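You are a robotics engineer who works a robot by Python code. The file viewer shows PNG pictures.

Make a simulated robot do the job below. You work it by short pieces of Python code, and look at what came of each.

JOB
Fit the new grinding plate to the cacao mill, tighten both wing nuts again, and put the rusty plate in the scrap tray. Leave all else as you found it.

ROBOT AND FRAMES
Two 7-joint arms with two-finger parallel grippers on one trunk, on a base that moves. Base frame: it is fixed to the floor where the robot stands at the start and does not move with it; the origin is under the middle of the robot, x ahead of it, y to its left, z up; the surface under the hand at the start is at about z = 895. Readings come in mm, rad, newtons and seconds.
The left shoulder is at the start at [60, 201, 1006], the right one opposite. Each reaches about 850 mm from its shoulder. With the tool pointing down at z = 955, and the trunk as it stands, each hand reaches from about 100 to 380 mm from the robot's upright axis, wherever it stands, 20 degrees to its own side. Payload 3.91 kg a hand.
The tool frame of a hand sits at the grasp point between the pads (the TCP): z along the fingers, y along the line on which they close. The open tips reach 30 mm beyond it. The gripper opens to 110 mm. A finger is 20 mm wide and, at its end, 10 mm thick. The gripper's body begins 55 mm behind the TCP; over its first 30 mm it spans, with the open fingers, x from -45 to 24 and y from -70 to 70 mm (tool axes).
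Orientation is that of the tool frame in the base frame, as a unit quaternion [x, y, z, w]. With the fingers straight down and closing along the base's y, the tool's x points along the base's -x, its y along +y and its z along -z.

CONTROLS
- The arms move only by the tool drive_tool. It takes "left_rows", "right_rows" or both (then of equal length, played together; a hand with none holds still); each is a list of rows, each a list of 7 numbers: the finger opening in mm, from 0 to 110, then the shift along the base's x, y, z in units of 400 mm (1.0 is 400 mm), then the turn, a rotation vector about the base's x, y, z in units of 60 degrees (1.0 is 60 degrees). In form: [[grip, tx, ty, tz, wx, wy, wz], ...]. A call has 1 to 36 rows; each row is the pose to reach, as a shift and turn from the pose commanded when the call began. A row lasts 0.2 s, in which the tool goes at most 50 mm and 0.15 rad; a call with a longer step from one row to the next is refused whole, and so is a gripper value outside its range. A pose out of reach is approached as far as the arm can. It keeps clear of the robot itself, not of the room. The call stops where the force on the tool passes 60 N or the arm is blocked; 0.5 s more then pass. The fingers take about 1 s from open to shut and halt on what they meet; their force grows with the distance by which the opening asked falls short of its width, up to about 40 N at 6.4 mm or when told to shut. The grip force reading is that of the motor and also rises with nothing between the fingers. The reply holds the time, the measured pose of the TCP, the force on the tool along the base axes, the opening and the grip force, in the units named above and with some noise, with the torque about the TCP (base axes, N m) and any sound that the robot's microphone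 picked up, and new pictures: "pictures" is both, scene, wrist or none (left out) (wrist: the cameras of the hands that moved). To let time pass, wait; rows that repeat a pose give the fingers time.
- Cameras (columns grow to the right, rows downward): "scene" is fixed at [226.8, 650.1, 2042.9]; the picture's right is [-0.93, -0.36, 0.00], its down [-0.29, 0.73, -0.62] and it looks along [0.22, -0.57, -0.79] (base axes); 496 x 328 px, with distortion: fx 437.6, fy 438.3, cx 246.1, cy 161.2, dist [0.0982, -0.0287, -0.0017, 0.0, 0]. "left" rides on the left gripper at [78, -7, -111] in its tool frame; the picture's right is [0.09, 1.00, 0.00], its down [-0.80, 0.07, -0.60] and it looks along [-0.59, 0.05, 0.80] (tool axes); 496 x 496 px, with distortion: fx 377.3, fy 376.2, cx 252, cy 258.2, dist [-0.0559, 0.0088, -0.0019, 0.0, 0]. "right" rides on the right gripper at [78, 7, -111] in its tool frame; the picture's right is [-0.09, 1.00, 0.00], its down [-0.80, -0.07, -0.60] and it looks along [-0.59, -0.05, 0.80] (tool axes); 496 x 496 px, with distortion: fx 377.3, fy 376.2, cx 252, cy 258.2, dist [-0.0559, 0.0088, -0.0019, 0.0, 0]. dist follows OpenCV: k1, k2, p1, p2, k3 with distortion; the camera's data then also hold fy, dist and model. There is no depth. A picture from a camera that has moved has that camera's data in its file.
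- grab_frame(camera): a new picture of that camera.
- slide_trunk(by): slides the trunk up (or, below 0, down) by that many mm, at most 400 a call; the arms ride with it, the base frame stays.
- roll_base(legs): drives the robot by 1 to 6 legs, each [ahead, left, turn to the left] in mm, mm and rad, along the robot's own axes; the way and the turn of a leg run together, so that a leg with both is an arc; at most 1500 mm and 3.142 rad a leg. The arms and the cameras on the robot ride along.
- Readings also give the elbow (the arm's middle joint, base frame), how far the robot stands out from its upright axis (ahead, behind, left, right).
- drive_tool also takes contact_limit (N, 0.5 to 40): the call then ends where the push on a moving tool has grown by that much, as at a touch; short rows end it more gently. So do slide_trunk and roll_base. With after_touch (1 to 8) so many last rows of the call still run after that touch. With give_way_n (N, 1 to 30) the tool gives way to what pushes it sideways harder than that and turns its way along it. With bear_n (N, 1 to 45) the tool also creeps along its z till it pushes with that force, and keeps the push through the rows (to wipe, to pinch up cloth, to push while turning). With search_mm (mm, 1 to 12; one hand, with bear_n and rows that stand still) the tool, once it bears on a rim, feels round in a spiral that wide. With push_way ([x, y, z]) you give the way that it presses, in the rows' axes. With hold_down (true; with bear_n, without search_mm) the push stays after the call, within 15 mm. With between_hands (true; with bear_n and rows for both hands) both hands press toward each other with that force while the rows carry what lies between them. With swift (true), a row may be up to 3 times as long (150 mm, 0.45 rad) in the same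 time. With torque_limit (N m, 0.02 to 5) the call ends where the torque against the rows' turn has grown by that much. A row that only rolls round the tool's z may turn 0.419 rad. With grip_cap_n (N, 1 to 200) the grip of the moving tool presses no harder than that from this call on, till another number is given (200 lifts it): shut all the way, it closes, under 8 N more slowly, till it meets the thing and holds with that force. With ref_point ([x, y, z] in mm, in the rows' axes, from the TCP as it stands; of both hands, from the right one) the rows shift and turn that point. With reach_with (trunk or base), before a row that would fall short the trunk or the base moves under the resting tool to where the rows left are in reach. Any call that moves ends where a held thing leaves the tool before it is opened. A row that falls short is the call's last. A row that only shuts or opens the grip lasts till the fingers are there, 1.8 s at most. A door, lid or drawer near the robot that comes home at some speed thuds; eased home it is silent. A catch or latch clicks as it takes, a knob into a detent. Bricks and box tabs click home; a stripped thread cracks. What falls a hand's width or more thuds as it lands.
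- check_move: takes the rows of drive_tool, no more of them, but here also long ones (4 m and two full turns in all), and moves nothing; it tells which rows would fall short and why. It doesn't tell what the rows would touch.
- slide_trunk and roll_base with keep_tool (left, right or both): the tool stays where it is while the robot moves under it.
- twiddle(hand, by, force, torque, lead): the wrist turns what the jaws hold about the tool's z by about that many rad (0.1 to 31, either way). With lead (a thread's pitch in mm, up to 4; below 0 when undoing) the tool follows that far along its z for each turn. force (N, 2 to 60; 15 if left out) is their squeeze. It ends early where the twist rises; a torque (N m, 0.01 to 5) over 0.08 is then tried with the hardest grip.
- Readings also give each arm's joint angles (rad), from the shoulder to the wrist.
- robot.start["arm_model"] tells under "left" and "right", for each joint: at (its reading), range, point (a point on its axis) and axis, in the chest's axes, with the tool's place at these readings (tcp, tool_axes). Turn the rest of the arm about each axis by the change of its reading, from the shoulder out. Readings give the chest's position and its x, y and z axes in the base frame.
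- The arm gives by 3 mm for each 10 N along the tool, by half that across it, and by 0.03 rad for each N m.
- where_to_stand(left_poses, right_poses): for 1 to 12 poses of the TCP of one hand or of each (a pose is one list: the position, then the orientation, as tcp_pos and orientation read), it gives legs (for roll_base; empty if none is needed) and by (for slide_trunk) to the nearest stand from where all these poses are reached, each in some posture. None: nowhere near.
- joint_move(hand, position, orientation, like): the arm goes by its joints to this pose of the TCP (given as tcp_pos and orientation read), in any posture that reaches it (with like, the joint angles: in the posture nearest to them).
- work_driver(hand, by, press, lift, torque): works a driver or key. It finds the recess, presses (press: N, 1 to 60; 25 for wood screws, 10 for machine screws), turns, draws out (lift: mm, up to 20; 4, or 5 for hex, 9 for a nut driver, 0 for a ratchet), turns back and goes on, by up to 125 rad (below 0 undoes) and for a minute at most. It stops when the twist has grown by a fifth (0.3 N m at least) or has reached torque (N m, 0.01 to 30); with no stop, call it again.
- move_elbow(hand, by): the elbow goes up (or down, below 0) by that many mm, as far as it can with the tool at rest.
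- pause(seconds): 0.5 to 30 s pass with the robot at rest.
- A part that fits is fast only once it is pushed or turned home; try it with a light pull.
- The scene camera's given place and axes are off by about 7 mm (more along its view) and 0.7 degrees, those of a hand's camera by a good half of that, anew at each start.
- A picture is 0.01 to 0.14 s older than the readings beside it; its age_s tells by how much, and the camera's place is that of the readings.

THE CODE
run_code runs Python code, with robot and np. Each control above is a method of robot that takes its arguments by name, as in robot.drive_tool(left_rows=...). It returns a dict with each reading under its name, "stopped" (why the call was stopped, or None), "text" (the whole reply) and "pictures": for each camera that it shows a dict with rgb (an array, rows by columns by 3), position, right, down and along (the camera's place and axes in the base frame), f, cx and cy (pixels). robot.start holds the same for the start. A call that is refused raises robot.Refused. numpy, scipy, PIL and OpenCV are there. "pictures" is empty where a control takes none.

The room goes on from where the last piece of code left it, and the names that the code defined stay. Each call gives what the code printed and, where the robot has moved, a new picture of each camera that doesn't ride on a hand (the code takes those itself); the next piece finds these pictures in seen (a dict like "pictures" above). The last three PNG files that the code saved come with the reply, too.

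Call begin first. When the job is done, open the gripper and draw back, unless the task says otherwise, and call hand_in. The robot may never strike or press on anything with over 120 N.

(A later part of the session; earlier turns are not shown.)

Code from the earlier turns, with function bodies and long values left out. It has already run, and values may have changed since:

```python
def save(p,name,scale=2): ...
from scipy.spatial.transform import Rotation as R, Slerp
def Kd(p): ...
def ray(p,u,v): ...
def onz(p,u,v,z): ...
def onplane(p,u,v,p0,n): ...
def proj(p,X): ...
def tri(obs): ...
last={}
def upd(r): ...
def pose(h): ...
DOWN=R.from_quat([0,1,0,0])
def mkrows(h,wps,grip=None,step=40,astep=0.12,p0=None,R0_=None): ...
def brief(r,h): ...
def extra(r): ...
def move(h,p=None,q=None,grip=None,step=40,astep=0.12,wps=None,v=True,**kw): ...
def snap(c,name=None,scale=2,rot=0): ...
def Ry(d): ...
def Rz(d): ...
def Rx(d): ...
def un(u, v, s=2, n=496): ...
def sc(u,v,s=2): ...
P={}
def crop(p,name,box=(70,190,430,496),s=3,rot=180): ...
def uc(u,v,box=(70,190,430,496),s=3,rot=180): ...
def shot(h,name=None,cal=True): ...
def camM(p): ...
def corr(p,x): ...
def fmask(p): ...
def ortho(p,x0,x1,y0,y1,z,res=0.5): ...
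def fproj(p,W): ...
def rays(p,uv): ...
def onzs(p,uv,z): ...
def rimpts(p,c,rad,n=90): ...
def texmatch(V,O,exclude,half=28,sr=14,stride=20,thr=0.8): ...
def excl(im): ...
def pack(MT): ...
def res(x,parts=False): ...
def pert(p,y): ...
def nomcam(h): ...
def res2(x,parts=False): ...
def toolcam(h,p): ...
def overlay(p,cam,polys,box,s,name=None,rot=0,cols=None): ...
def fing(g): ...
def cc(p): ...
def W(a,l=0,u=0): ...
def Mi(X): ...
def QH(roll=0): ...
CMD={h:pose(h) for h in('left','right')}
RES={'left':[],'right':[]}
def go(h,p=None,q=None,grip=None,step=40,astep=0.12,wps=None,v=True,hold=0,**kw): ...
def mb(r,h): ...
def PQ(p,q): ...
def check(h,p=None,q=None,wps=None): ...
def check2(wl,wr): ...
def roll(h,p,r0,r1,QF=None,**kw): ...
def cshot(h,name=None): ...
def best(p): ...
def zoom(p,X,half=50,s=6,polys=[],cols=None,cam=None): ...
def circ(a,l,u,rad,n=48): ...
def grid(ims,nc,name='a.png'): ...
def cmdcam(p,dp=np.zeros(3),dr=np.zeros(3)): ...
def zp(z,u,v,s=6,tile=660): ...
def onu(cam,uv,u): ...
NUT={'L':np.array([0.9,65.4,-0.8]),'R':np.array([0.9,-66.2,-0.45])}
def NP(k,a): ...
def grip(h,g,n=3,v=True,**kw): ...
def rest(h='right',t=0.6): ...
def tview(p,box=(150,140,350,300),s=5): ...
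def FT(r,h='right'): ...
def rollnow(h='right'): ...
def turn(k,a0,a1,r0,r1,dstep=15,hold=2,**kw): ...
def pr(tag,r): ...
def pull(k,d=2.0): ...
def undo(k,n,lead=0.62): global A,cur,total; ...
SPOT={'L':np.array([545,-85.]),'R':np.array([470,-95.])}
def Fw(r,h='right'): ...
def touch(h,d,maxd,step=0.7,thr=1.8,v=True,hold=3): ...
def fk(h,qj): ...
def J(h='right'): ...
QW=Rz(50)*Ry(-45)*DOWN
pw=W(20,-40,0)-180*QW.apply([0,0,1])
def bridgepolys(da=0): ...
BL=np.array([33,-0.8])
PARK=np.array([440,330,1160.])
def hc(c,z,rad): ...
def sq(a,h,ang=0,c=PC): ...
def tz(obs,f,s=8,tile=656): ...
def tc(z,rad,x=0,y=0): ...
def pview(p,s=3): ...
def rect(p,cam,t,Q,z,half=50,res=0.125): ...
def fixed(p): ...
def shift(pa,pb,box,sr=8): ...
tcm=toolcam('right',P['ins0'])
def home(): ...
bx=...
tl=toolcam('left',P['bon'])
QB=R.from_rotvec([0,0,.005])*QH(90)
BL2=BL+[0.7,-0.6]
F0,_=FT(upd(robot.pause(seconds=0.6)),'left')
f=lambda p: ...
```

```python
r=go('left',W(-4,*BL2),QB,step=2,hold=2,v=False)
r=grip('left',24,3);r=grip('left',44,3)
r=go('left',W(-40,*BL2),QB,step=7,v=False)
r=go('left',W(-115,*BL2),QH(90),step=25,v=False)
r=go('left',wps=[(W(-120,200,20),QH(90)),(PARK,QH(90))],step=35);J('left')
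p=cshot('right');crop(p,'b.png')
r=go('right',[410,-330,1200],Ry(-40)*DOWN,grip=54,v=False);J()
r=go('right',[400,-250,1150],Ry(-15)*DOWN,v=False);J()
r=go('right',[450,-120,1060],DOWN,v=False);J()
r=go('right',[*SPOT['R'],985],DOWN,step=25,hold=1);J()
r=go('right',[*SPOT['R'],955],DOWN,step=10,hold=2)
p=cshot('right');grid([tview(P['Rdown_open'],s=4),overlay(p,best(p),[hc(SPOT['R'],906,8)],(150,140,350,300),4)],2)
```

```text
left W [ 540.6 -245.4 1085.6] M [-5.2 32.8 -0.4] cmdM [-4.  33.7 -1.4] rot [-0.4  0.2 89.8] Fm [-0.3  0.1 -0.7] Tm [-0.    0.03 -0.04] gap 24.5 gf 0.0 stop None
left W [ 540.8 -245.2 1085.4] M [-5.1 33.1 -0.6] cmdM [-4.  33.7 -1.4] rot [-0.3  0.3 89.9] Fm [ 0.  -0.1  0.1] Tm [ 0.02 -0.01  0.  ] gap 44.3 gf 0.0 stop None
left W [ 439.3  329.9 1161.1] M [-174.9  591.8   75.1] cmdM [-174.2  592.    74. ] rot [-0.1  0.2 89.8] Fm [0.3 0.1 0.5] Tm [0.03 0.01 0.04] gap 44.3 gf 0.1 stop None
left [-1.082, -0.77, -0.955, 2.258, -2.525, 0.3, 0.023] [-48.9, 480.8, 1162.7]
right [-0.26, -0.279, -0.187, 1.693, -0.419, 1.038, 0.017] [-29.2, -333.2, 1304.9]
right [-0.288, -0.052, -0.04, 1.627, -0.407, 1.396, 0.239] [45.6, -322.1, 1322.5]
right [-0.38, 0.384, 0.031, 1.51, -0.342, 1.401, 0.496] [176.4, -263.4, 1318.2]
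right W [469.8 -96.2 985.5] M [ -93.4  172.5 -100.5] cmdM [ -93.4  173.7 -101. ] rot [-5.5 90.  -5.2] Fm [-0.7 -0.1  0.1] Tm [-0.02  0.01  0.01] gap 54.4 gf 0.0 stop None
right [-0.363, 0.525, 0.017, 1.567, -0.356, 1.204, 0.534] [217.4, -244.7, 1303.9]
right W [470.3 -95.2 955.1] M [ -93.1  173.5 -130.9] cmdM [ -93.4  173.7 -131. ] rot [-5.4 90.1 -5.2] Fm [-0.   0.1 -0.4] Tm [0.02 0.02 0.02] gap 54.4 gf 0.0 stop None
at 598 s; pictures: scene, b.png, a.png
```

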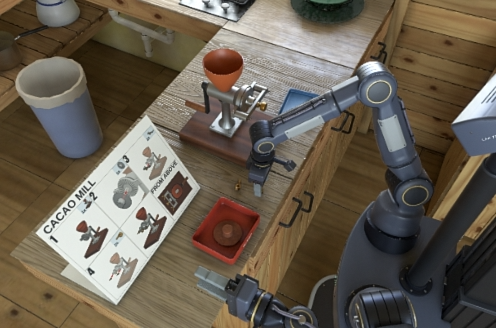

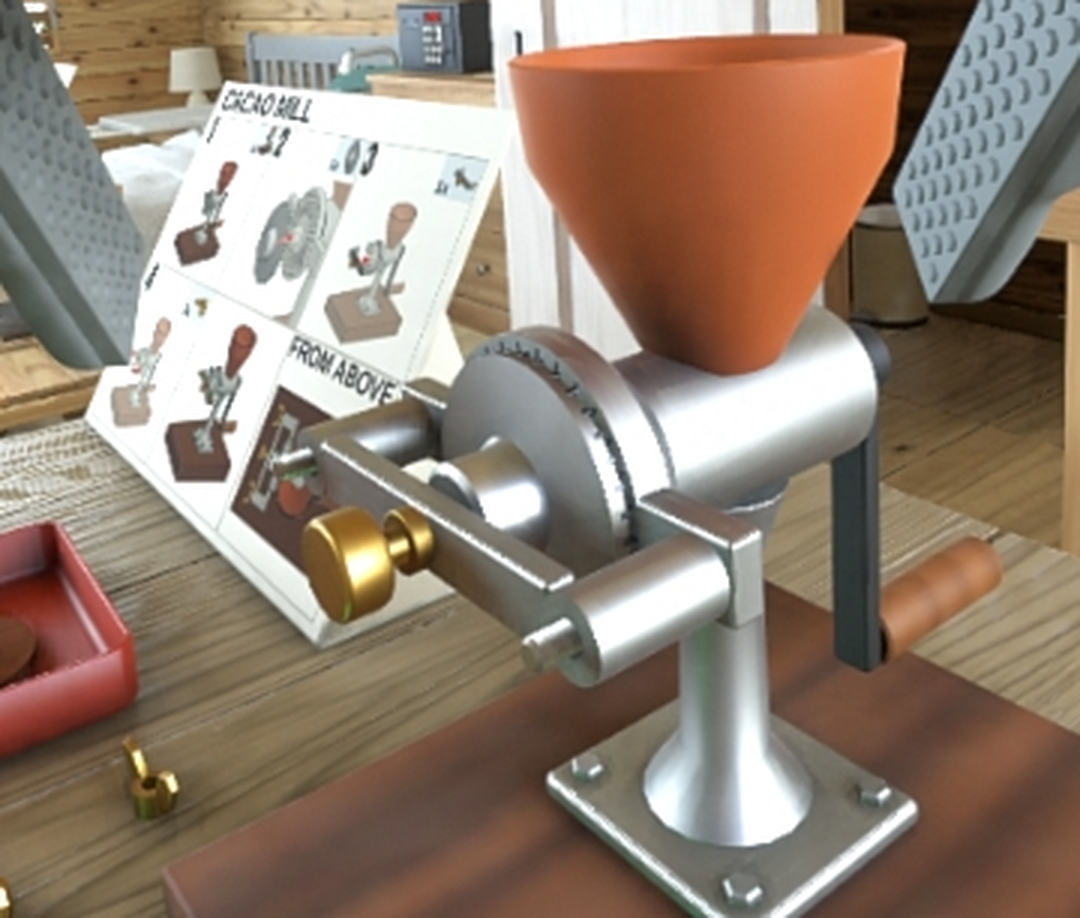

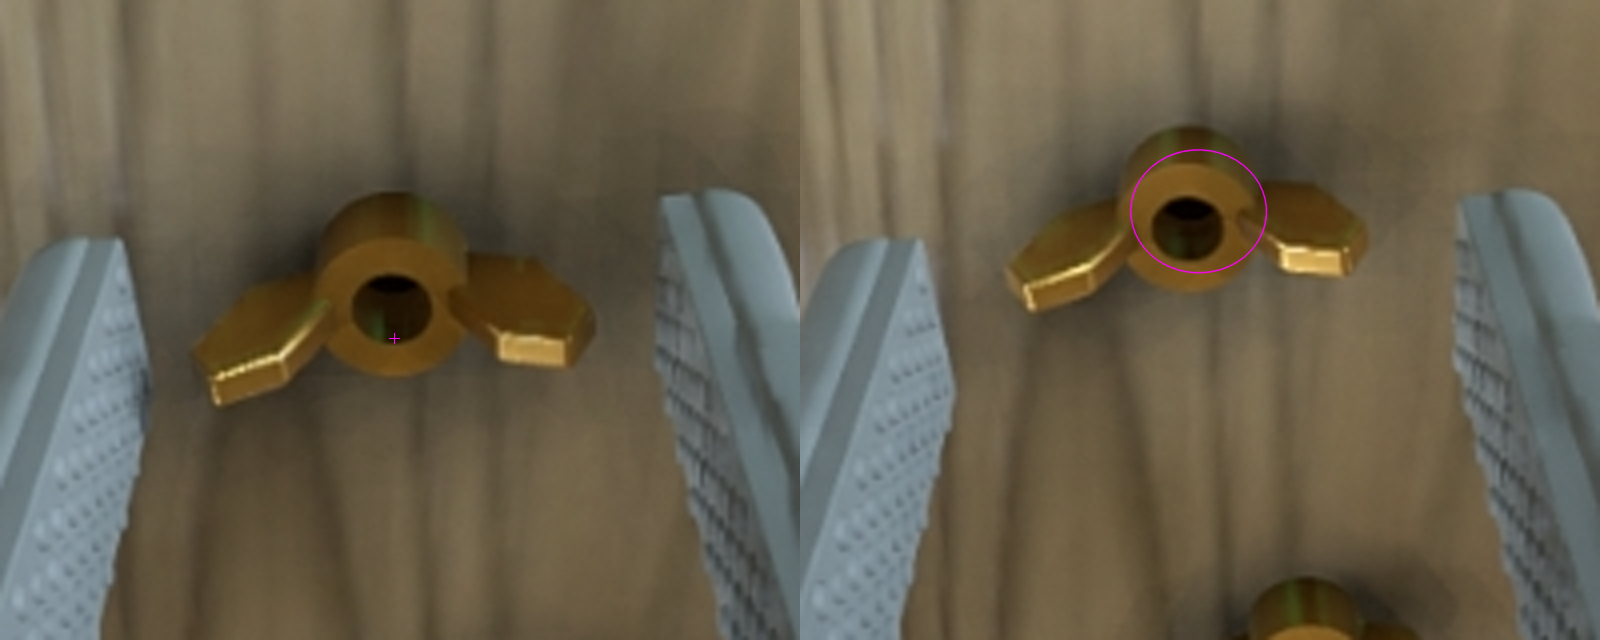

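```python
r=go('right',[*SPOT['R'],934],DOWN,step=5,hold=3)
p=cshot('right')
nb=(205,185,295,240)
print(shift(P['Rdown_open'],p,nb))
def nview(p,s=5,z=28.8): return overlay(p,toolcam('right',p),[tc(z,8),tc(z,4.2),tc(z+11,8)[36:]+tc(z+11,8)[:13],[[0,-21,21],[0,21,21]]],(170,150,330,270),s)
grid([nview(P['Roff2']),nview(p)],2)
for d in ([0,0,1],[1,0,0],[0,1,0]): print(d,fproj(tcm,np.array([0,0,29.])+d)-fproj(tcm,[0,0,29.]))
```

```text
right W [470.7 -94.5 935.2] M [ -92.7  174.3 -150.8] cmdM [ -93.4  173.7 -152. ] rot [-5.4 90.  -5.2] Fm [ 0.1 -0.2 -0.4] Tm [0.01 0.01 0.03] gap 54.4 gf 0.1 stop None
(array([-3. ,  2.5]), 0.95)
[0, 0, 1] [[ 0.016 -1.154]]
[1, 0, 0] [[-0.214 -2.031]]
[0, 1, 0] [[ 2.323 -0.175]]
at 600 s; pictures: scene, a.png
```

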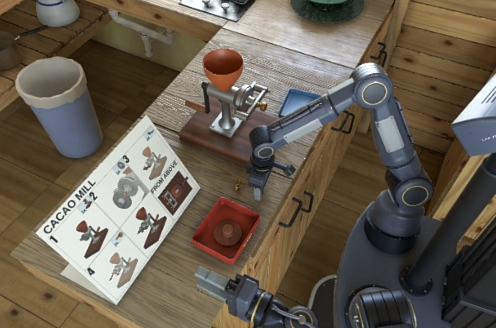

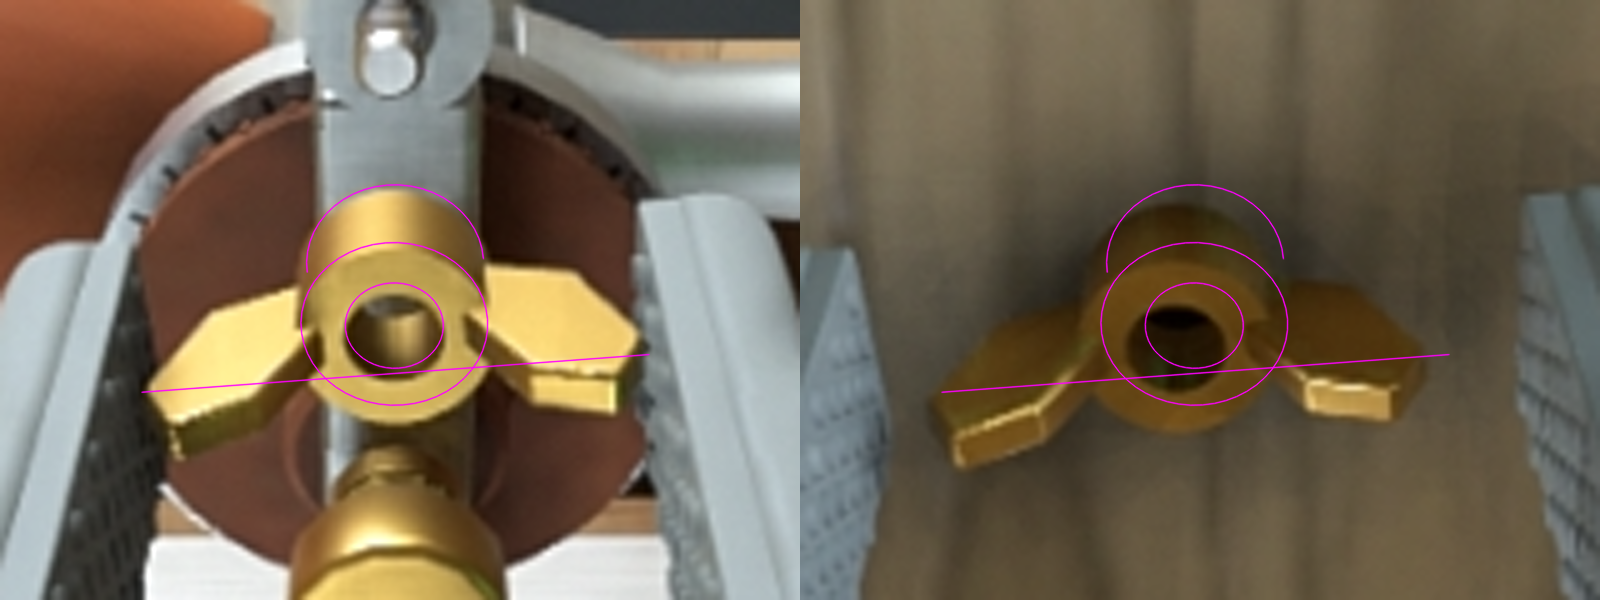

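```python
def nview(p,s=5,z=27.8): return overlay(p,toolcam('right',p),[tc(z,8),tc(z,4.2),tc(z+12,8)[36:]+tc(z+12,8)[:13],[[0,-21,20],[0,21,20]]],(170,150,330,270),s)
G=SPOT['R']+[1.65,-1.7]
r=go('right',[*G,934],DOWN,hold=3)
p0=cshot('right')
r=grip('right',30,3,grip_cap_n=8)
r=grip('right',30,3,grip_cap_n=200)
p1=cshot('right')
r=go('right',[*G,945],DOWN,step=4,hold=1)
r=go('right',[*G,1000],DOWN,step=20,hold=1)
p2=cshot('right','Rpick')
grid([nview(x) for x in(p0,p1,p2,P['Roff2'])],2)
```

```text
right W [471.4 -96.2 933.8] M [ -91.8  172.7 -152.2] cmdM [ -91.5  172.2 -152. ] rot [-5.5 90.  -5.2] Fm [ 0.  -0.   0.3] Tm [-0.01 -0.   -0.02] gap 54.4 gf 0.1 stop None
right W [472.3 -96.9 934.4] M [ -90.9  172.1 -151.6] cmdM [ -91.5  172.2 -152. ] rot [-5.4 89.9 -5.2] Fm [0.  0.1 0.2] Tm [0.03 0.01 0.02] gap 41.1 gf 9.9 stop None
right W [471.6 -97.2 935.2] M [ -91.5  171.7 -150.8] cmdM [ -91.5  172.2 -152. ] rot [-5.4 89.9 -5.2] Fm [ 0.6 -0.   1.3] Tm [ 0.02 -0.05 -0.02] gap 40.2 gf 37.6 stop None
right W [471.9 -96.  945.8] M [ -91.4  172.9 -140.2] cmdM [ -91.5  172.2 -141. ] rot [-5.4 90.  -5.2] Fm [ 1.  -0.2 -0.2] Tm [-0.02 -0.   -0.01] gap 40.2 gf 37.4 stop None
right W [ 471.8  -97.2 1000.8] M [-91.3 171.7 -85.2] cmdM [-91.5 172.2 -86. ] rot [-5.3 90.  -5.5] Fm [ 0.3 -0.4 -0.6] Tm [-0.01 -0.04 -0.03] gap 40.2 gf 37.2 stop None
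at 607 s; pictures: scene, a.png
```

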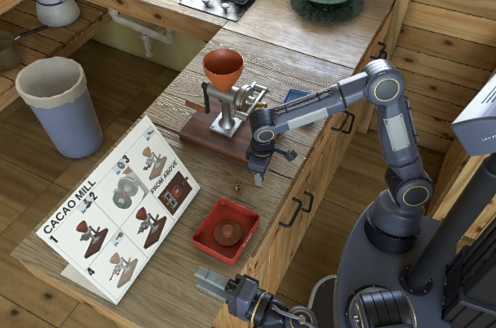

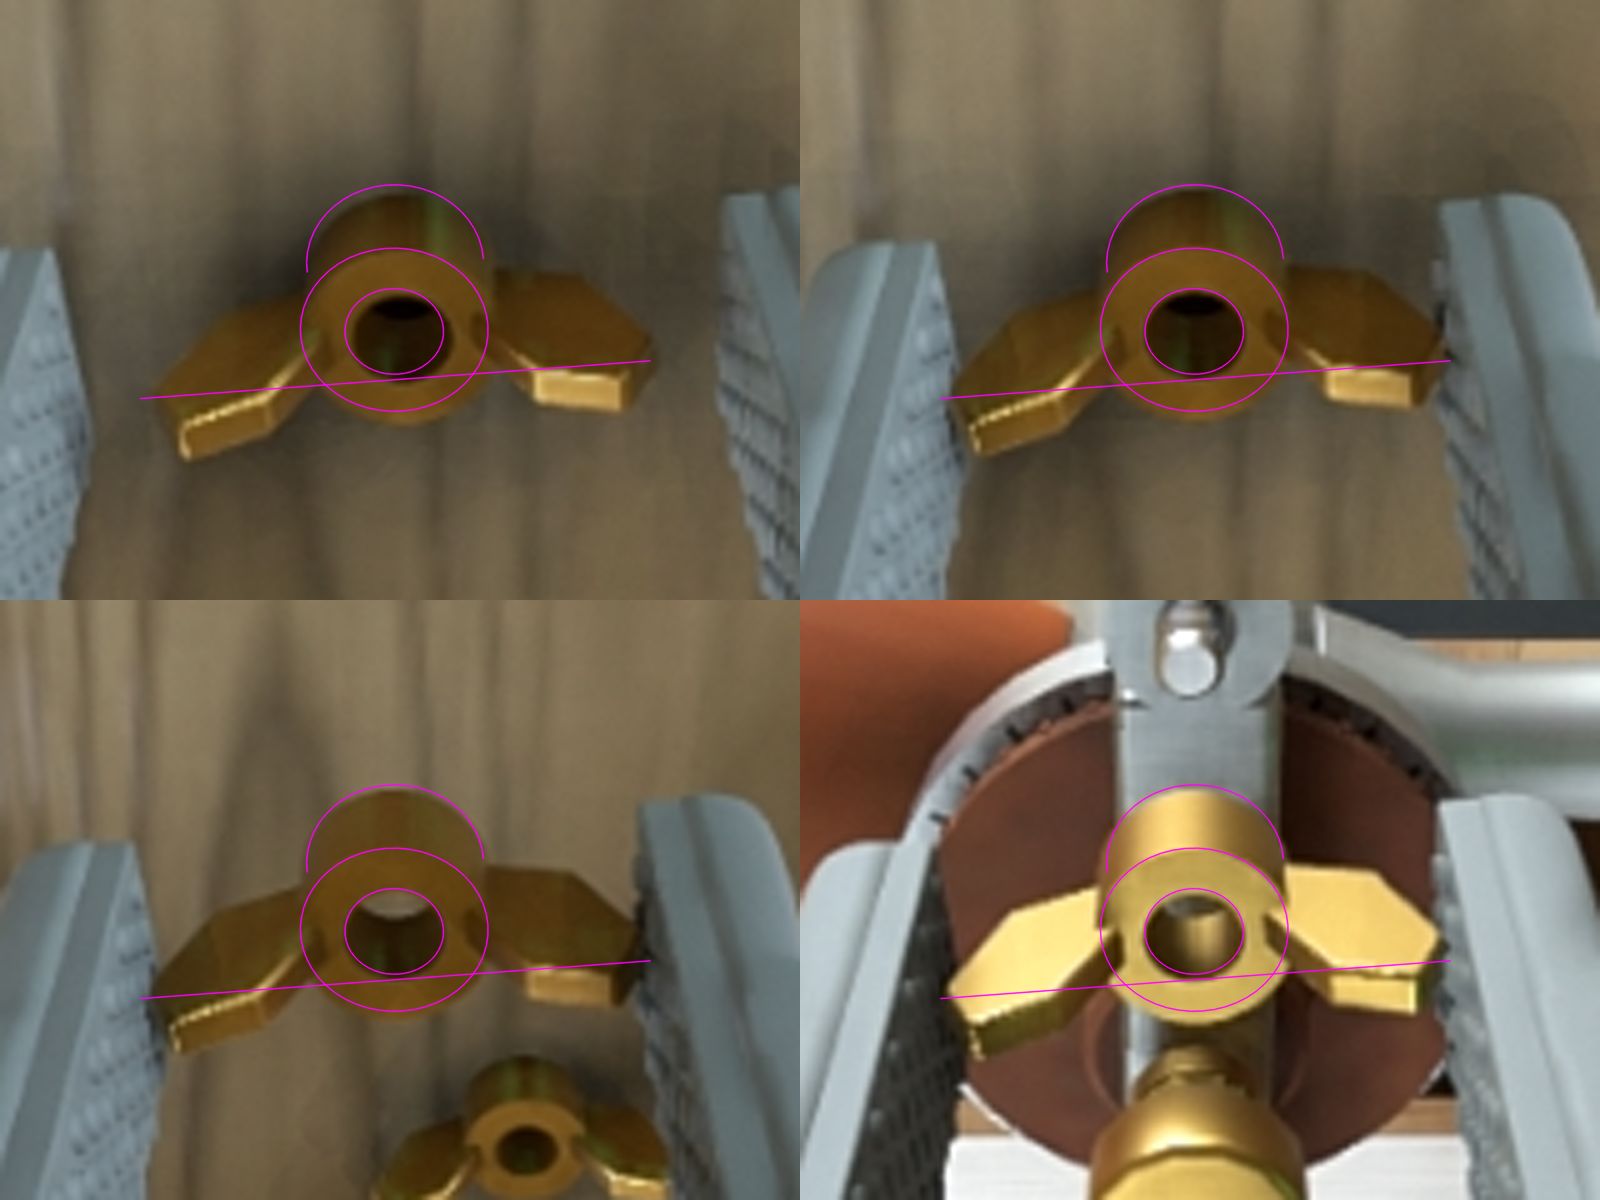

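```python
r=go('right',[430,-140,1080],Ry(-10)*DOWN,v=False);J()
r=go('right',[390,-270,1150],Ry(-30)*DOWN,v=False);J()
JR=np.array([0.635,-0.126,0.204,2.498,-0.419,-0.902,-0.038])
j0=np.array(last['right_joint angles'])
for t in np.linspace(0,1,9):
    Pp,Q=fk('right',j0+(JR-j0)*t);print('  elbow',Pp[3].round(),'tcp',Pp[7].round(),Mi(Pp[7]).round(),'z',Q.apply([0,0,1]).round(2))
```

```text
right [-0.412, 0.204, 0.019, 1.67, -0.415, 1.274, 0.525] [123.1, -290.3, 1327.5]
right [-0.311, -0.243, -0.086, 1.82, -0.482, 1.131, 0.243] [-15.6, -337.1, 1305.0]
  elbow [ -19. -335. 1308.] tcp [ 387. -268. 1152.] [-155.   -8.   66.] z [ 0.5  -0.   -0.87]
  elbow [ -17. -325. 1312.] tcp [ 414. -269. 1134.] [-128.   -5.   48.] z [ 0.61  0.01 -0.79]
  elbow [ -14. -317. 1316.] tcp [ 436. -272. 1118.] [-106.   -6.   32.] z [ 0.7   0.03 -0.71]
  elbow [  -9. -309. 1320.] tcp [ 451. -277. 1105.] [-91.  -9.  19.] z [ 0.79  0.03 -0.61]
  elbow [  -3. -303. 1323.] tcp [ 459. -284. 1094.] [-82. -16.   8.] z [ 0.86  0.03 -0.5 ]
  elbow [   3. -298. 1326.] tcp [ 460. -293. 1088.] [-79. -24.   2.] z [ 0.92  0.01 -0.39]
  elbow [  10. -294. 1329.] tcp [ 455. -304. 1084.] [-84. -35.  -2.] z [ 0.97 -0.01 -0.26]
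  elbow [  17. -291. 1330.] tcp [ 442. -315. 1085.] [-95. -48.  -1.] z [ 0.99 -0.06 -0.13]
  elbow [  24. -290. 1332.] tcp [ 422. -327. 1089.] [-113.  -62.    3.] z [ 0.99 -0.11  0.  ]
at 610 s; pictures: scene
```

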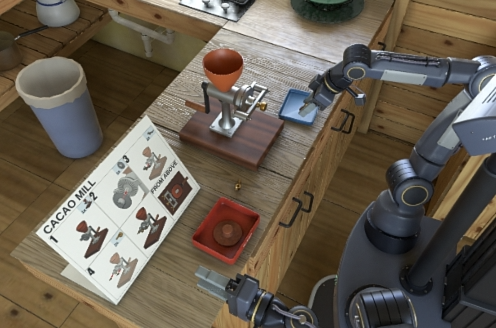

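```python
r=go('right',NP('R',-110),QH(0),step=25,astep=0.12,v=False);J()
r=go('right',NP('R',-85),QH(0),step=15,v=False)
r=roll('right',NP('R',-85),0,-95,hold=2);J();print(r["right joints allow a turn about the tool's z of"])
p=cshot('right','Ron2')
bx={'stud':(236,146,262,172),'sleeve':(225,112,275,172),'bg':(170,100,220,135)}
print({k:shift(P['Roff2'],p,b) for k,b in bx.items()})
grid([tview(x,(170,100,330,260),5) for x in(P['Roff2'],p)],2)
```

```text
right [1.271, -0.182, 0.775, 2.492, -0.482, -0.942, 0.105] [40.6, -262.0, 1340.0]
right W [ 449.5 -334.3 1085.9] M [-85.  -66.3  -0.1] cmdM [-85.  -66.2  -0.5] rot [ -0.1   0.1 -94.9] Fm [ 0.1 -0.4 -0.1] Tm [-0.01 -0.   -0.01] gap 40.2 gf 37.3 stop None
right [1.389, -0.08, 0.97, 2.426, -0.386, -0.909, -1.679] [52.6, -292.4, 1333.2]
[4.712, -2.443]
{'stud': (array([ 1.75, -0.25]), 0.93), 'sleeve': (array([1.5, 0. ]), 0.95), 'bg': (array([1.  , 1.25]), 0.98)}
at 616 s; pictures: scene, a.png
```

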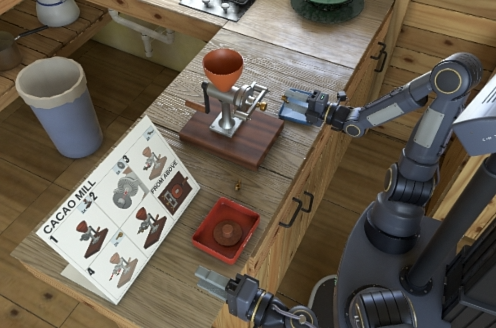

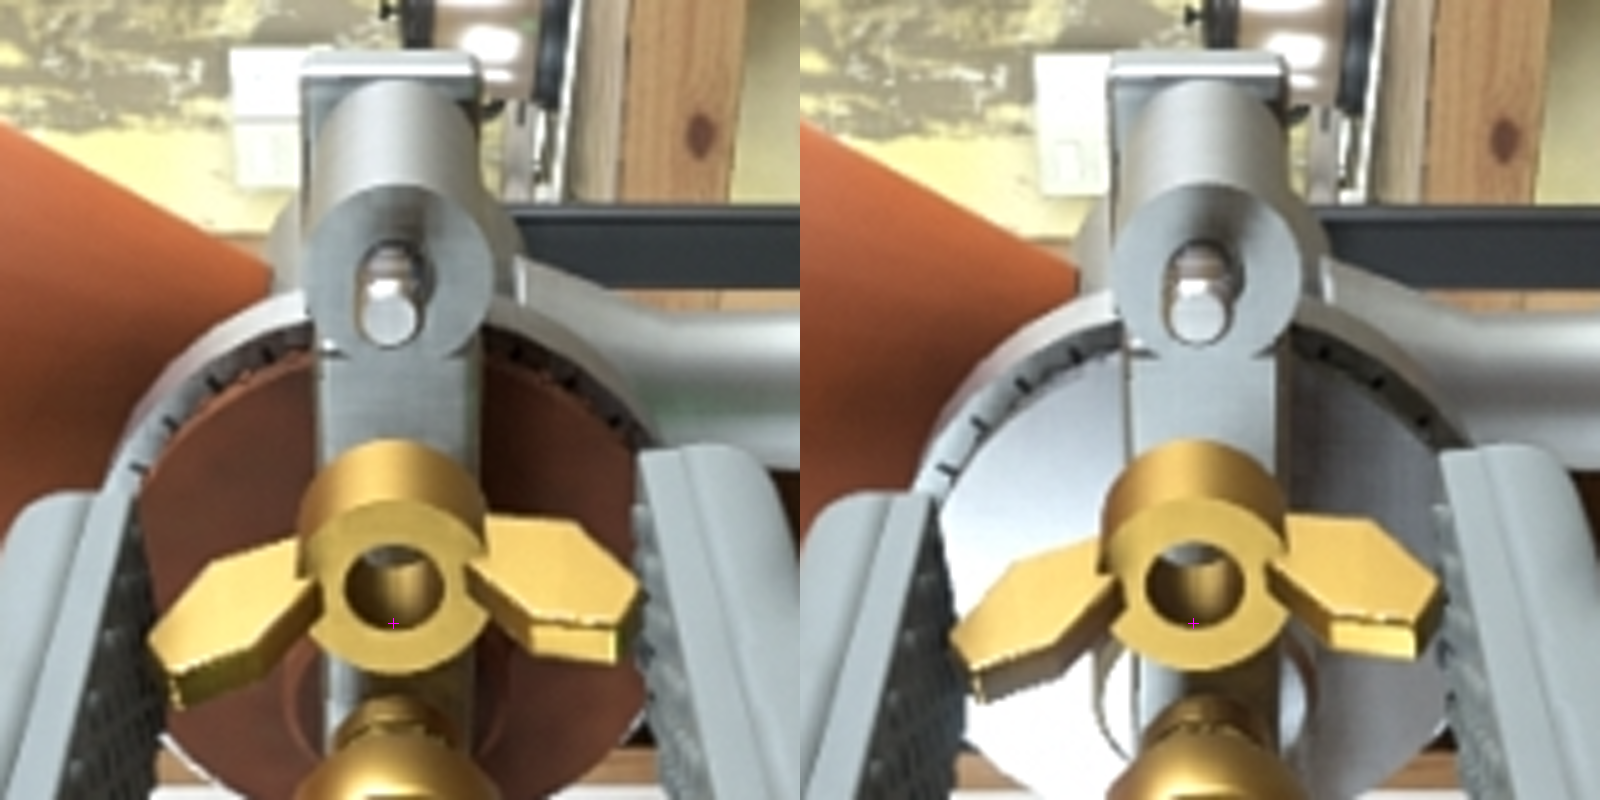

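```python
NUT['R']=np.array([0.9,-66.3,-0.9])
r=go('right',NP('R',-46),None,step=8,hold=3);F0,_=FT(r)
p0=cshot('right');print({k:shift(P['Roff1'],p0,b) for k,b in {'sleeve':(225,130,275,180)}.items()})
for a in (-41,-39.5,-38,-36.5,-35,-34,-33,-32,-31):
    r=go('right',NP('R',a),None,step=1.5,hold=3,v=False);F,Tq=pr(a,r);A=a
    if abs((F-F0)[0])>3.5 or np.linalg.norm(F-F0)>6 or r['stopped']:break
p1=cshot('right')
grid([tview(x,(170,120,330,260),4) for x in(P['Roff1'],p0,p1)],3)
```

```text
right W [ 489.1 -338.6 1083.4] M [-45.2 -65.9  -2.6] cmdM [-46.  -66.3  -0.9] rot [ -0.1   0.3 -94.7] Fm [ 0.3 -0.1 -0.4] Tm [0.02 0.04 0.  ] gap 40.2 gf 37.3 stop None
{'sleeve': (array([1., 0.]), 0.97)}
-41 a -41.7 roll -94.7 [-0.2  0.1 -0.1] [-0.01  0.02  0.01] 40.2  
-39.5 a -40.1 roll -94.7 [-0.8 -0.2 -0.3] [ 0.04 -0.03  0.01] 40.2  
-38 a -38.1 roll -94.9 [-0.7 -1.6 -0.2] [-0.01  0.02 -0.09] 40.2  
-36.5 a -35.6 roll -94.9 [-1.2 -2.1  1.2] [ 0.02 -0.03 -0.05] 40.2  
-35 a -33.4 roll -94.9 [-0.  -2.1  0.6] [-0.03 -0.02 -0.07] 40.2  
-34 a -33.6 roll -94.8 [ 0.7 -1.8 -0.3] [-0.    0.01 -0.03] 40.2  
-33 a -33.6 roll -94.8 [-0.8 -2.9  1.7] [-0.01  0.01 -0.03] 40.2  
-32 a -33.6 roll -94.8 [-4.3 -2.6  1.8] [ 0.02  0.02 -0.06] 40.2
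at 627 s; pictures: scene, a.png
```

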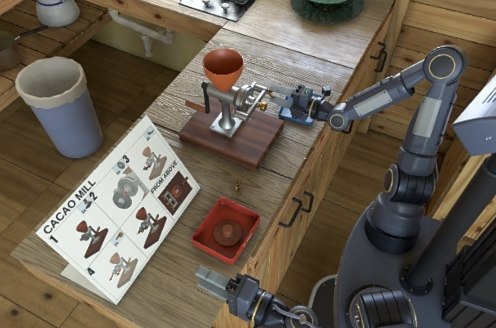

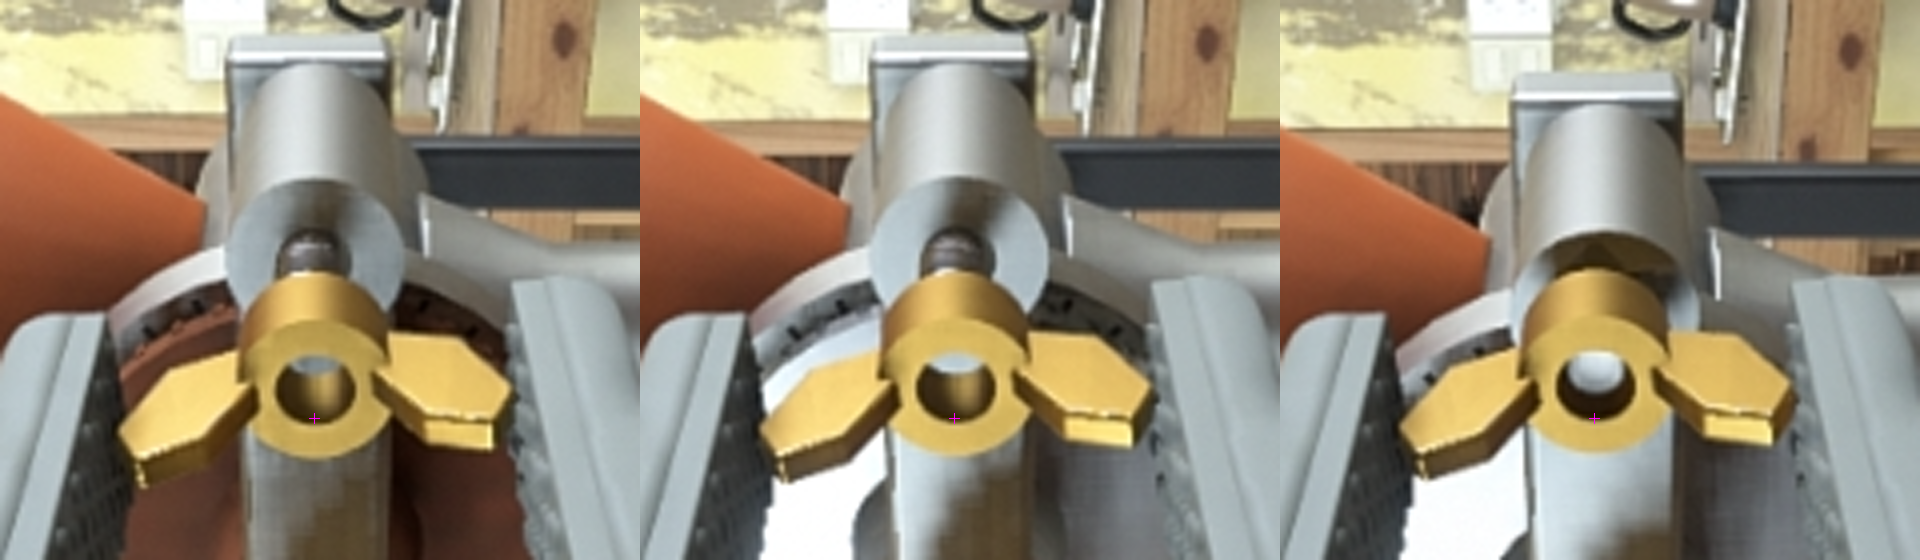

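```python
NUT['R']+=[0,-0.35,0.2]
cur=-95;total=0
for r1 in (-50,-5,40,85,130,160):
    d=(r1-cur)/360*1.25
    r=turn('R',A,A+d,cur,r1,dstep=9,hold=3);total+=r1-cur;A+=d;cur=r1;F,Tq=pr('turned %d A=%.2f'%(total,A),r)
    if abs(Tq[0])>0.12 or np.linalg.norm(F)>10:break
p0=cshot('right')
print(pull('R',4))
p1=cshot('right')
r=go('right',NP('R',A-1),None,hold=2,v=False);A-=1;pr('back',r)
grid([tview(x,(170,120,330,260),4) for x in(p0,p1)],2)
```

```text
turned 45 A=-31.84 a -33.4 roll -50.2 [-5.5 -2.3 -0.1] [-0.04  0.13 -0.01] 40.2  
turned 90 A=-31.69 a -33.2 roll -5.2 [-4.  -2.5 -1. ] [-0.02  0.05 -0.03] 40.2  
turned 135 A=-31.53 a -33.0 roll 39.6 [-4.7 -0.3 -1.7] [-0.02  0.04 -0.04] 40.2  
turned 180 A=-31.38 a -32.8 roll 84.8 [-4.1 -0.1  0.8] [-0.02  0.05 -0.05] 40.2  
turned 225 A=-31.22 a -32.3 roll 129.8 [-2.9  1.   0.1] [-0.03  0.02  0.03] 40.2  
turned 255 A=-31.11 a -32.1 roll 159.7 [-4.7 -0.1 -0.5] [-0.05  0.04 -0.01] 40.2  
  pull a -32.2 roll 159.8 [5.3 0.8 3.3] [ 0.02 -0.05  0.04] 40.2  
(np.float64(9.679856627973763), np.float64(-4.4199274680785), np.float64(5.259929159895262))
back a -32.2 roll 159.9 [-1.4  0.4  1.9] [-0.01 -0.04  0.03] 40.2
at 640 s; pictures: scene, a.png
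```

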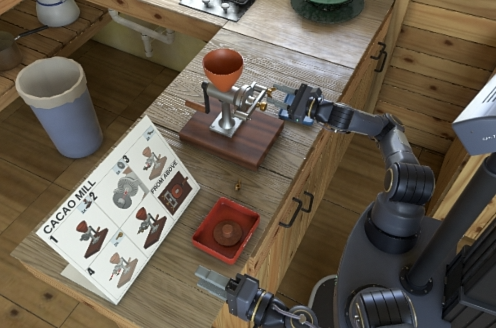

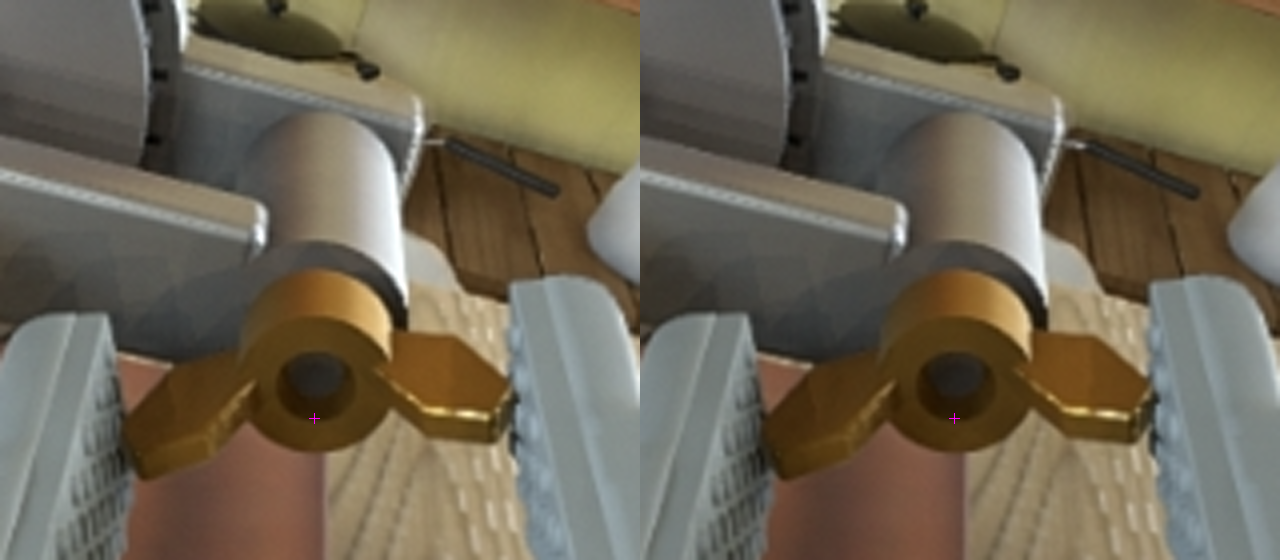

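```python
def regrip(k,to):
    global cur
    r=grip('right',52,2,v=False)
    r=turn(k,A,A,cur,to,dstep=22,hold=1);cur=to
    r=grip('right',30,3,v=False);pr('gripped',r)
    assert 38<r['right_finger_gap']<43
def runin(k,n):
    global A,cur,total
    ims=[]
    for i in range(n):
        regrip(k,cur-180)
        r=turn(k,A,A+0.625,cur,cur+180,dstep=12,hold=3,torque_limit=0.15);total+=180;cur+=180;A+=0.625;F,Tq=pr('turned %d A=%.2f'%(total,A),r)
        ims.append(tview(cshot('right'),(170,120,330,260),3))
        if r['stopped'] or abs(Tq[0])>0.12:break
    grid(ims,3)
A=-32.3
runin('R',5)
```

```text
gripped a -31.8 roll -20.1 [-0.1  0.1 -0. ] [0.01 0.03 0.  ] 40.4  
turned 435 A=-31.67 a -31.3 roll 159.9 [ 0.9 -1.   0.2] [0.04 0.   0.03] 40.4  
gripped a -32.1 roll -20.2 [-0.   0.5 -0.2] [-0.01  0.03 -0.01] 40.4  
turned 615 A=-31.05 a -32.2 roll 160.1 [-1.6 -2.2 -0.4] [-0.02  0.11 -0.03] 40.4  
gripped a -31.8 roll -20.1 [ 0.7 -0.3 -0. ] [-0.04  0.02 -0.03] 40.5  
turned 795 A=-30.42 a -30.7 roll 159.9 [-0.4  1.3  0.2] [0.04 0.06 0.01] 40.5  
gripped a -31.6 roll -20.2 [-0.6 -0.3  0.7] [-0.02 -0.    0.  ] 40.4  
turned 975 A=-29.80 a -30.0 roll 160.0 [-2.6 -1.  -0. ] [-0.02  0.05 -0.05] 40.4  
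gripped a -29.8 roll -20.0 [-0.   0.6  0.1] [0.01 0.   0.06] 40.3  
turned 1155 A=-29.17 a -29.4 roll 160.3 [-1.  -2.8  0.8] [-0.03  0.04 -0.01] 40.3
at 685 s; pictures: scene, a.png
```

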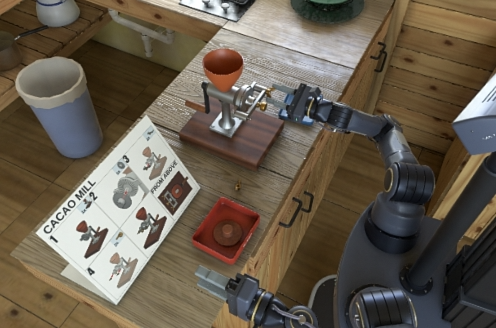

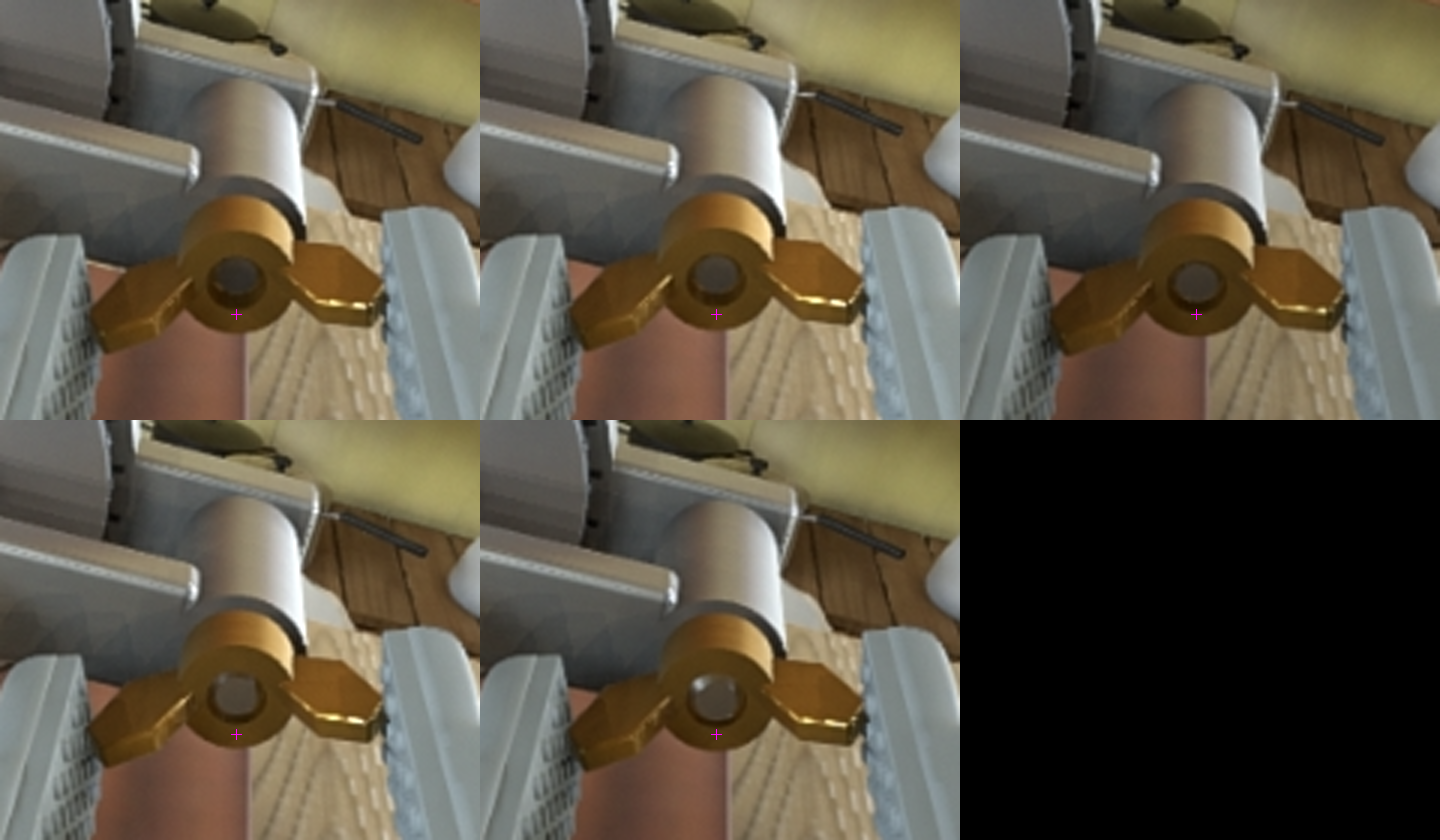

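```python
def stepturn(k,d,nread=1):
    global A,cur,total
    r=turn(k,A,A+d/360*1.25,cur,cur+d,dstep=5,hold=2);total+=d;cur+=d;A+=d/360*1.25
    F,Tq=FT(r);Ts=[Tq[0]]
    for i in range(nread-1):
        rr=upd(robot.pause(seconds=0.5));Ts.append(FT(rr)[1][0])
    ex=[(k_,r[k_]) for k_ in r if k_ not in robot.start and 'mean force' not in k_ and 'allow a' not in k_]
    print(total,cur,'roll %.1f'%rollnow(),'T %.3f'%np.mean(Ts),F.round(1),r['right_finger_gap'],r['stopped'] or '',ex or '')
    return -np.mean(Ts),r
def snug(k,thr=0.09,maxtotal=1800):
    while total<maxtotal:
        if cur>=160: regrip(k,cur-180)
        t,r=stepturn(k,10)
        if t>thr or r['stopped']:return True
    return False
print(snug('R',maxtotal=1700))
grid([tview(cshot('right'),(170,120,330,260),5)],1)
```

```text
gripped a -29.3 roll -20.1 [-0.2  0.3 -0.2] [ 0.02 -0.02  0.03] 40.4  
1165 -10 roll -9.8 T -0.011 [-2.1 -0.9  1.5] 40.4  
1175 0 roll -0.2 T -0.025 [-1.4 -0.7  2.5] 40.4  
1185 10 roll 9.8 T 0.038 [-1.3 -1.   2.4] 40.4  
1195 20 roll 20.1 T 0.009 [-1.4 -1.   2.5] 40.4  
1205 30 roll 29.9 T -0.036 [-1.9 -0.8  1.8] 40.4  
1215 40 roll 39.9 T -0.034 [-0.8 -2.7  1.7] 40.4  
1225 50 roll 49.9 T -0.067 [-0.3 -2.4  2.5] 40.4  
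1235 60 roll 59.8 T -0.040 [-0.6 -1.8  0.5] 40.4  
1245 70 roll 69.6 T -0.010 [ 0.7 -2.1 -0.1] 40.4  
1255 80 roll 79.7 T -0.036 [ 1.2 -1.4  0. ] 40.4  
1265 90 roll 90.0 T -0.021 [-1.3 -2.7 -0.2] 40.4  
1275 100 roll 99.9 T -0.031 [-1.4 -2.8 -0.1] 40.4  
1285 110 roll 109.8 T -0.067 [-1.  -2.3  0.1] 40.4  
1295 120 roll 120.0 T -0.034 [-1.  -2.6  0.1] 40.4  
1305 130 roll 130.2 T -0.050 [-0.8 -2.8  0.2] 40.4  
1315 140 roll 140.3 T 0.000 [ 0.1 -1.2 -0.3] 40.4  
1325 150 roll 149.9 T -0.033 [-0.3 -0.7 -5.5] 40.4  
1335 160 roll 160.1 T -0.014 [ 0.1  0.2 -5.4] 40.4  
gripped a -29.7 roll -19.8 [-0.2  0.9  0. ] [0.04 0.05 0.05] 40.2  
1345 -10 roll -10.2 T 0.004 [-0.1  0.5  1.8] 40.2  
1355 0 roll 0.2 T -0.025 [0.9 0.1 3.1] 40.2  
1365 10 roll 9.7 T -0.050 [0.8 0.7 2.7] 40.2  
1375 20 roll 19.9 T -0.033 [0.9 0.6 2.3] 40.2  
1385 30 roll 30.0 T -0.040 [ 0.9 -1.5  0.2] 40.2  
1395 40 roll 40.0 T -0.008 [ 0.2  0.1 -0.4] 40.2  
1405 50 roll 50.0 T -0.005 [ 1.1 -0.8 -0.2] 40.2  
1415 60 roll 60.0 T -0.050 [-0.3 -2.3 -0. ] 40.2  
1425 70 roll 70.0 T -0.054 [-1.1 -3.2  0.2] 40.2  
1435 80 roll 79.8 T -0.085 [ 0.3 -3.8 -0.1] 40.2  
1445 90 roll 89.8 T -0.141 [-0.2 -4.2  0.5] 40.2  
True
at 723 s; pictures: scene, a.png
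```

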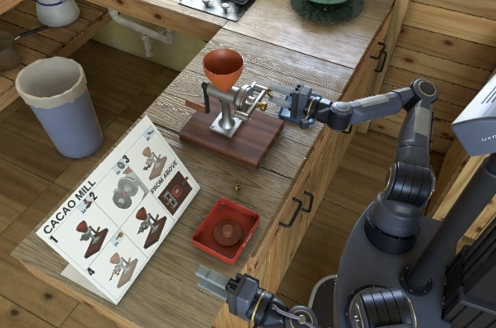

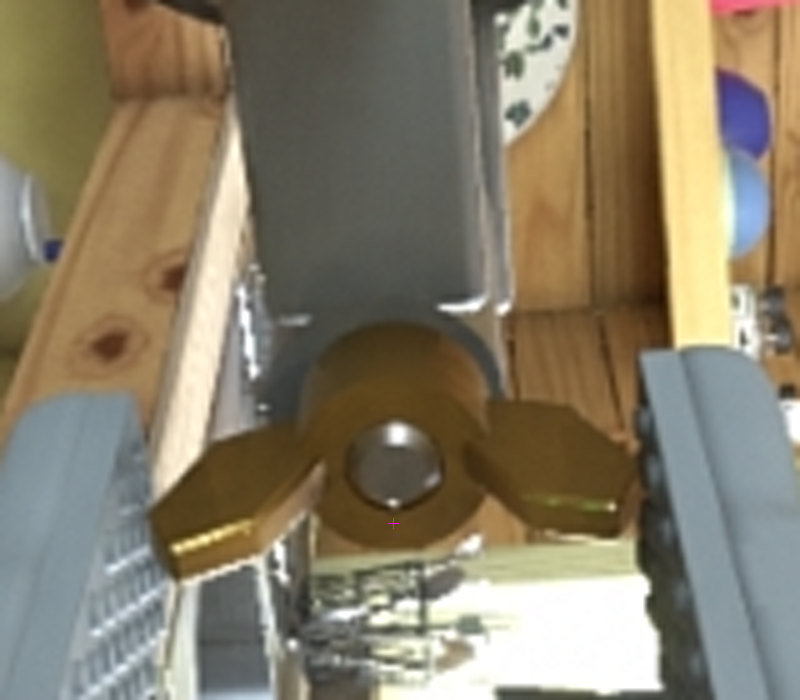

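```python
for i in range(14):
    t,r=stepturn('R',3,3)
    if t>0.24 or r['stopped']:break
grid([tview(cshot('right'),(170,120,330,260),5)],1)
```

```text
1448 93 roll 93.1 T -0.076 [-0.3 -3.6 -0.2] 40.2  
1451 96 roll 96.0 T -0.068 [ 2.  -3.2  0.3] 40.2  
1454 99 roll 99.1 T -0.079 [-0.2 -3.8  0.2] 40.2  
1457 102 roll 102.1 T -0.091 [-1.4 -2.7  0. ] 40.2  
1460 105 roll 105.1 T -0.092 [-1.6 -2.4  0.3] 40.2  
1463 108 roll 108.0 T -0.137 [-1.4 -2.2  0.1] 40.2  
1466 111 roll 110.8 T -0.115 [-1.7 -2.5  0.3] 40.2  
1469 114 roll 114.2 T -0.167 [ 0.3 -1.9 -0.3] 40.2  
1472 117 roll 117.1 T -0.120 [ 1.3 -1.9 -0.2] 40.2  
1475 120 roll 120.1 T -0.123 [ 0.7 -1.6  0.3] 40.2  
1478 123 roll 122.8 T -0.127 [ 0.9 -1.4 -0.3] 40.2  
1481 126 roll 126.1 T -0.105 [ 0.3 -1.2 -0.1] 40.2  
1484 129 roll 129.0 T -0.128 [-0.2 -0.9 -2.8] 40.2  
1487 132 roll 131.7 T -0.168 [ 0.1 -0.5 -0.7] 40.2
at 747 s; pictures: scene, a.png
```

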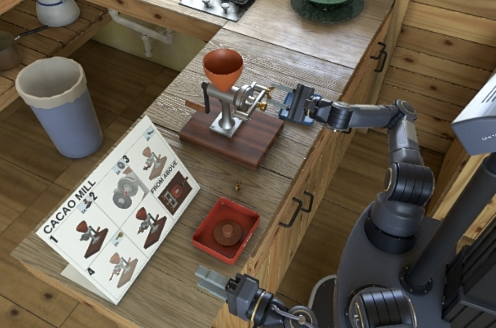

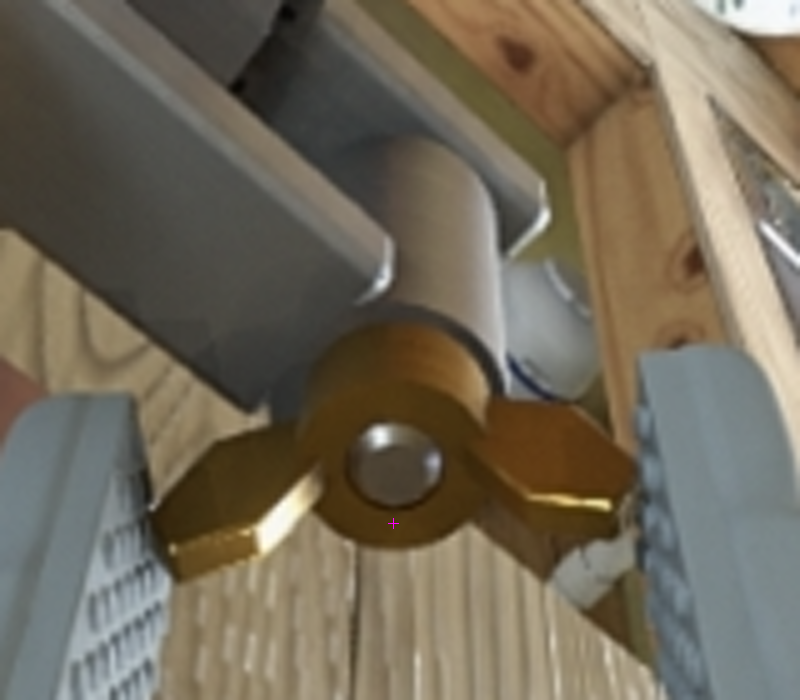

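```python
for d in (-2,-2,-2,3,3,3):
    t,r=stepturn('R',d,6)
```

```text
1485 130 roll 130.2 T 0.099 [ 0.1 -1.   0. ] 40.2  
1483 128 roll 128.3 T 0.074 [-0.3 -0.7 -2.6] 40.2  
1481 126 roll 126.3 T 0.052 [-0.3  0.  -4.9] 40.2  
1484 129 roll 128.8 T -0.115 [-0.4 -0.7 -4.6] 40.2  
1487 132 roll 131.7 T -0.107 [-0.3 -0.1 -4.6] 40.2  
1490 135 roll 134.7 T -0.122 [-0.1 -0.3 -5. ] 40.2
at 767 s; pictures: scene
```

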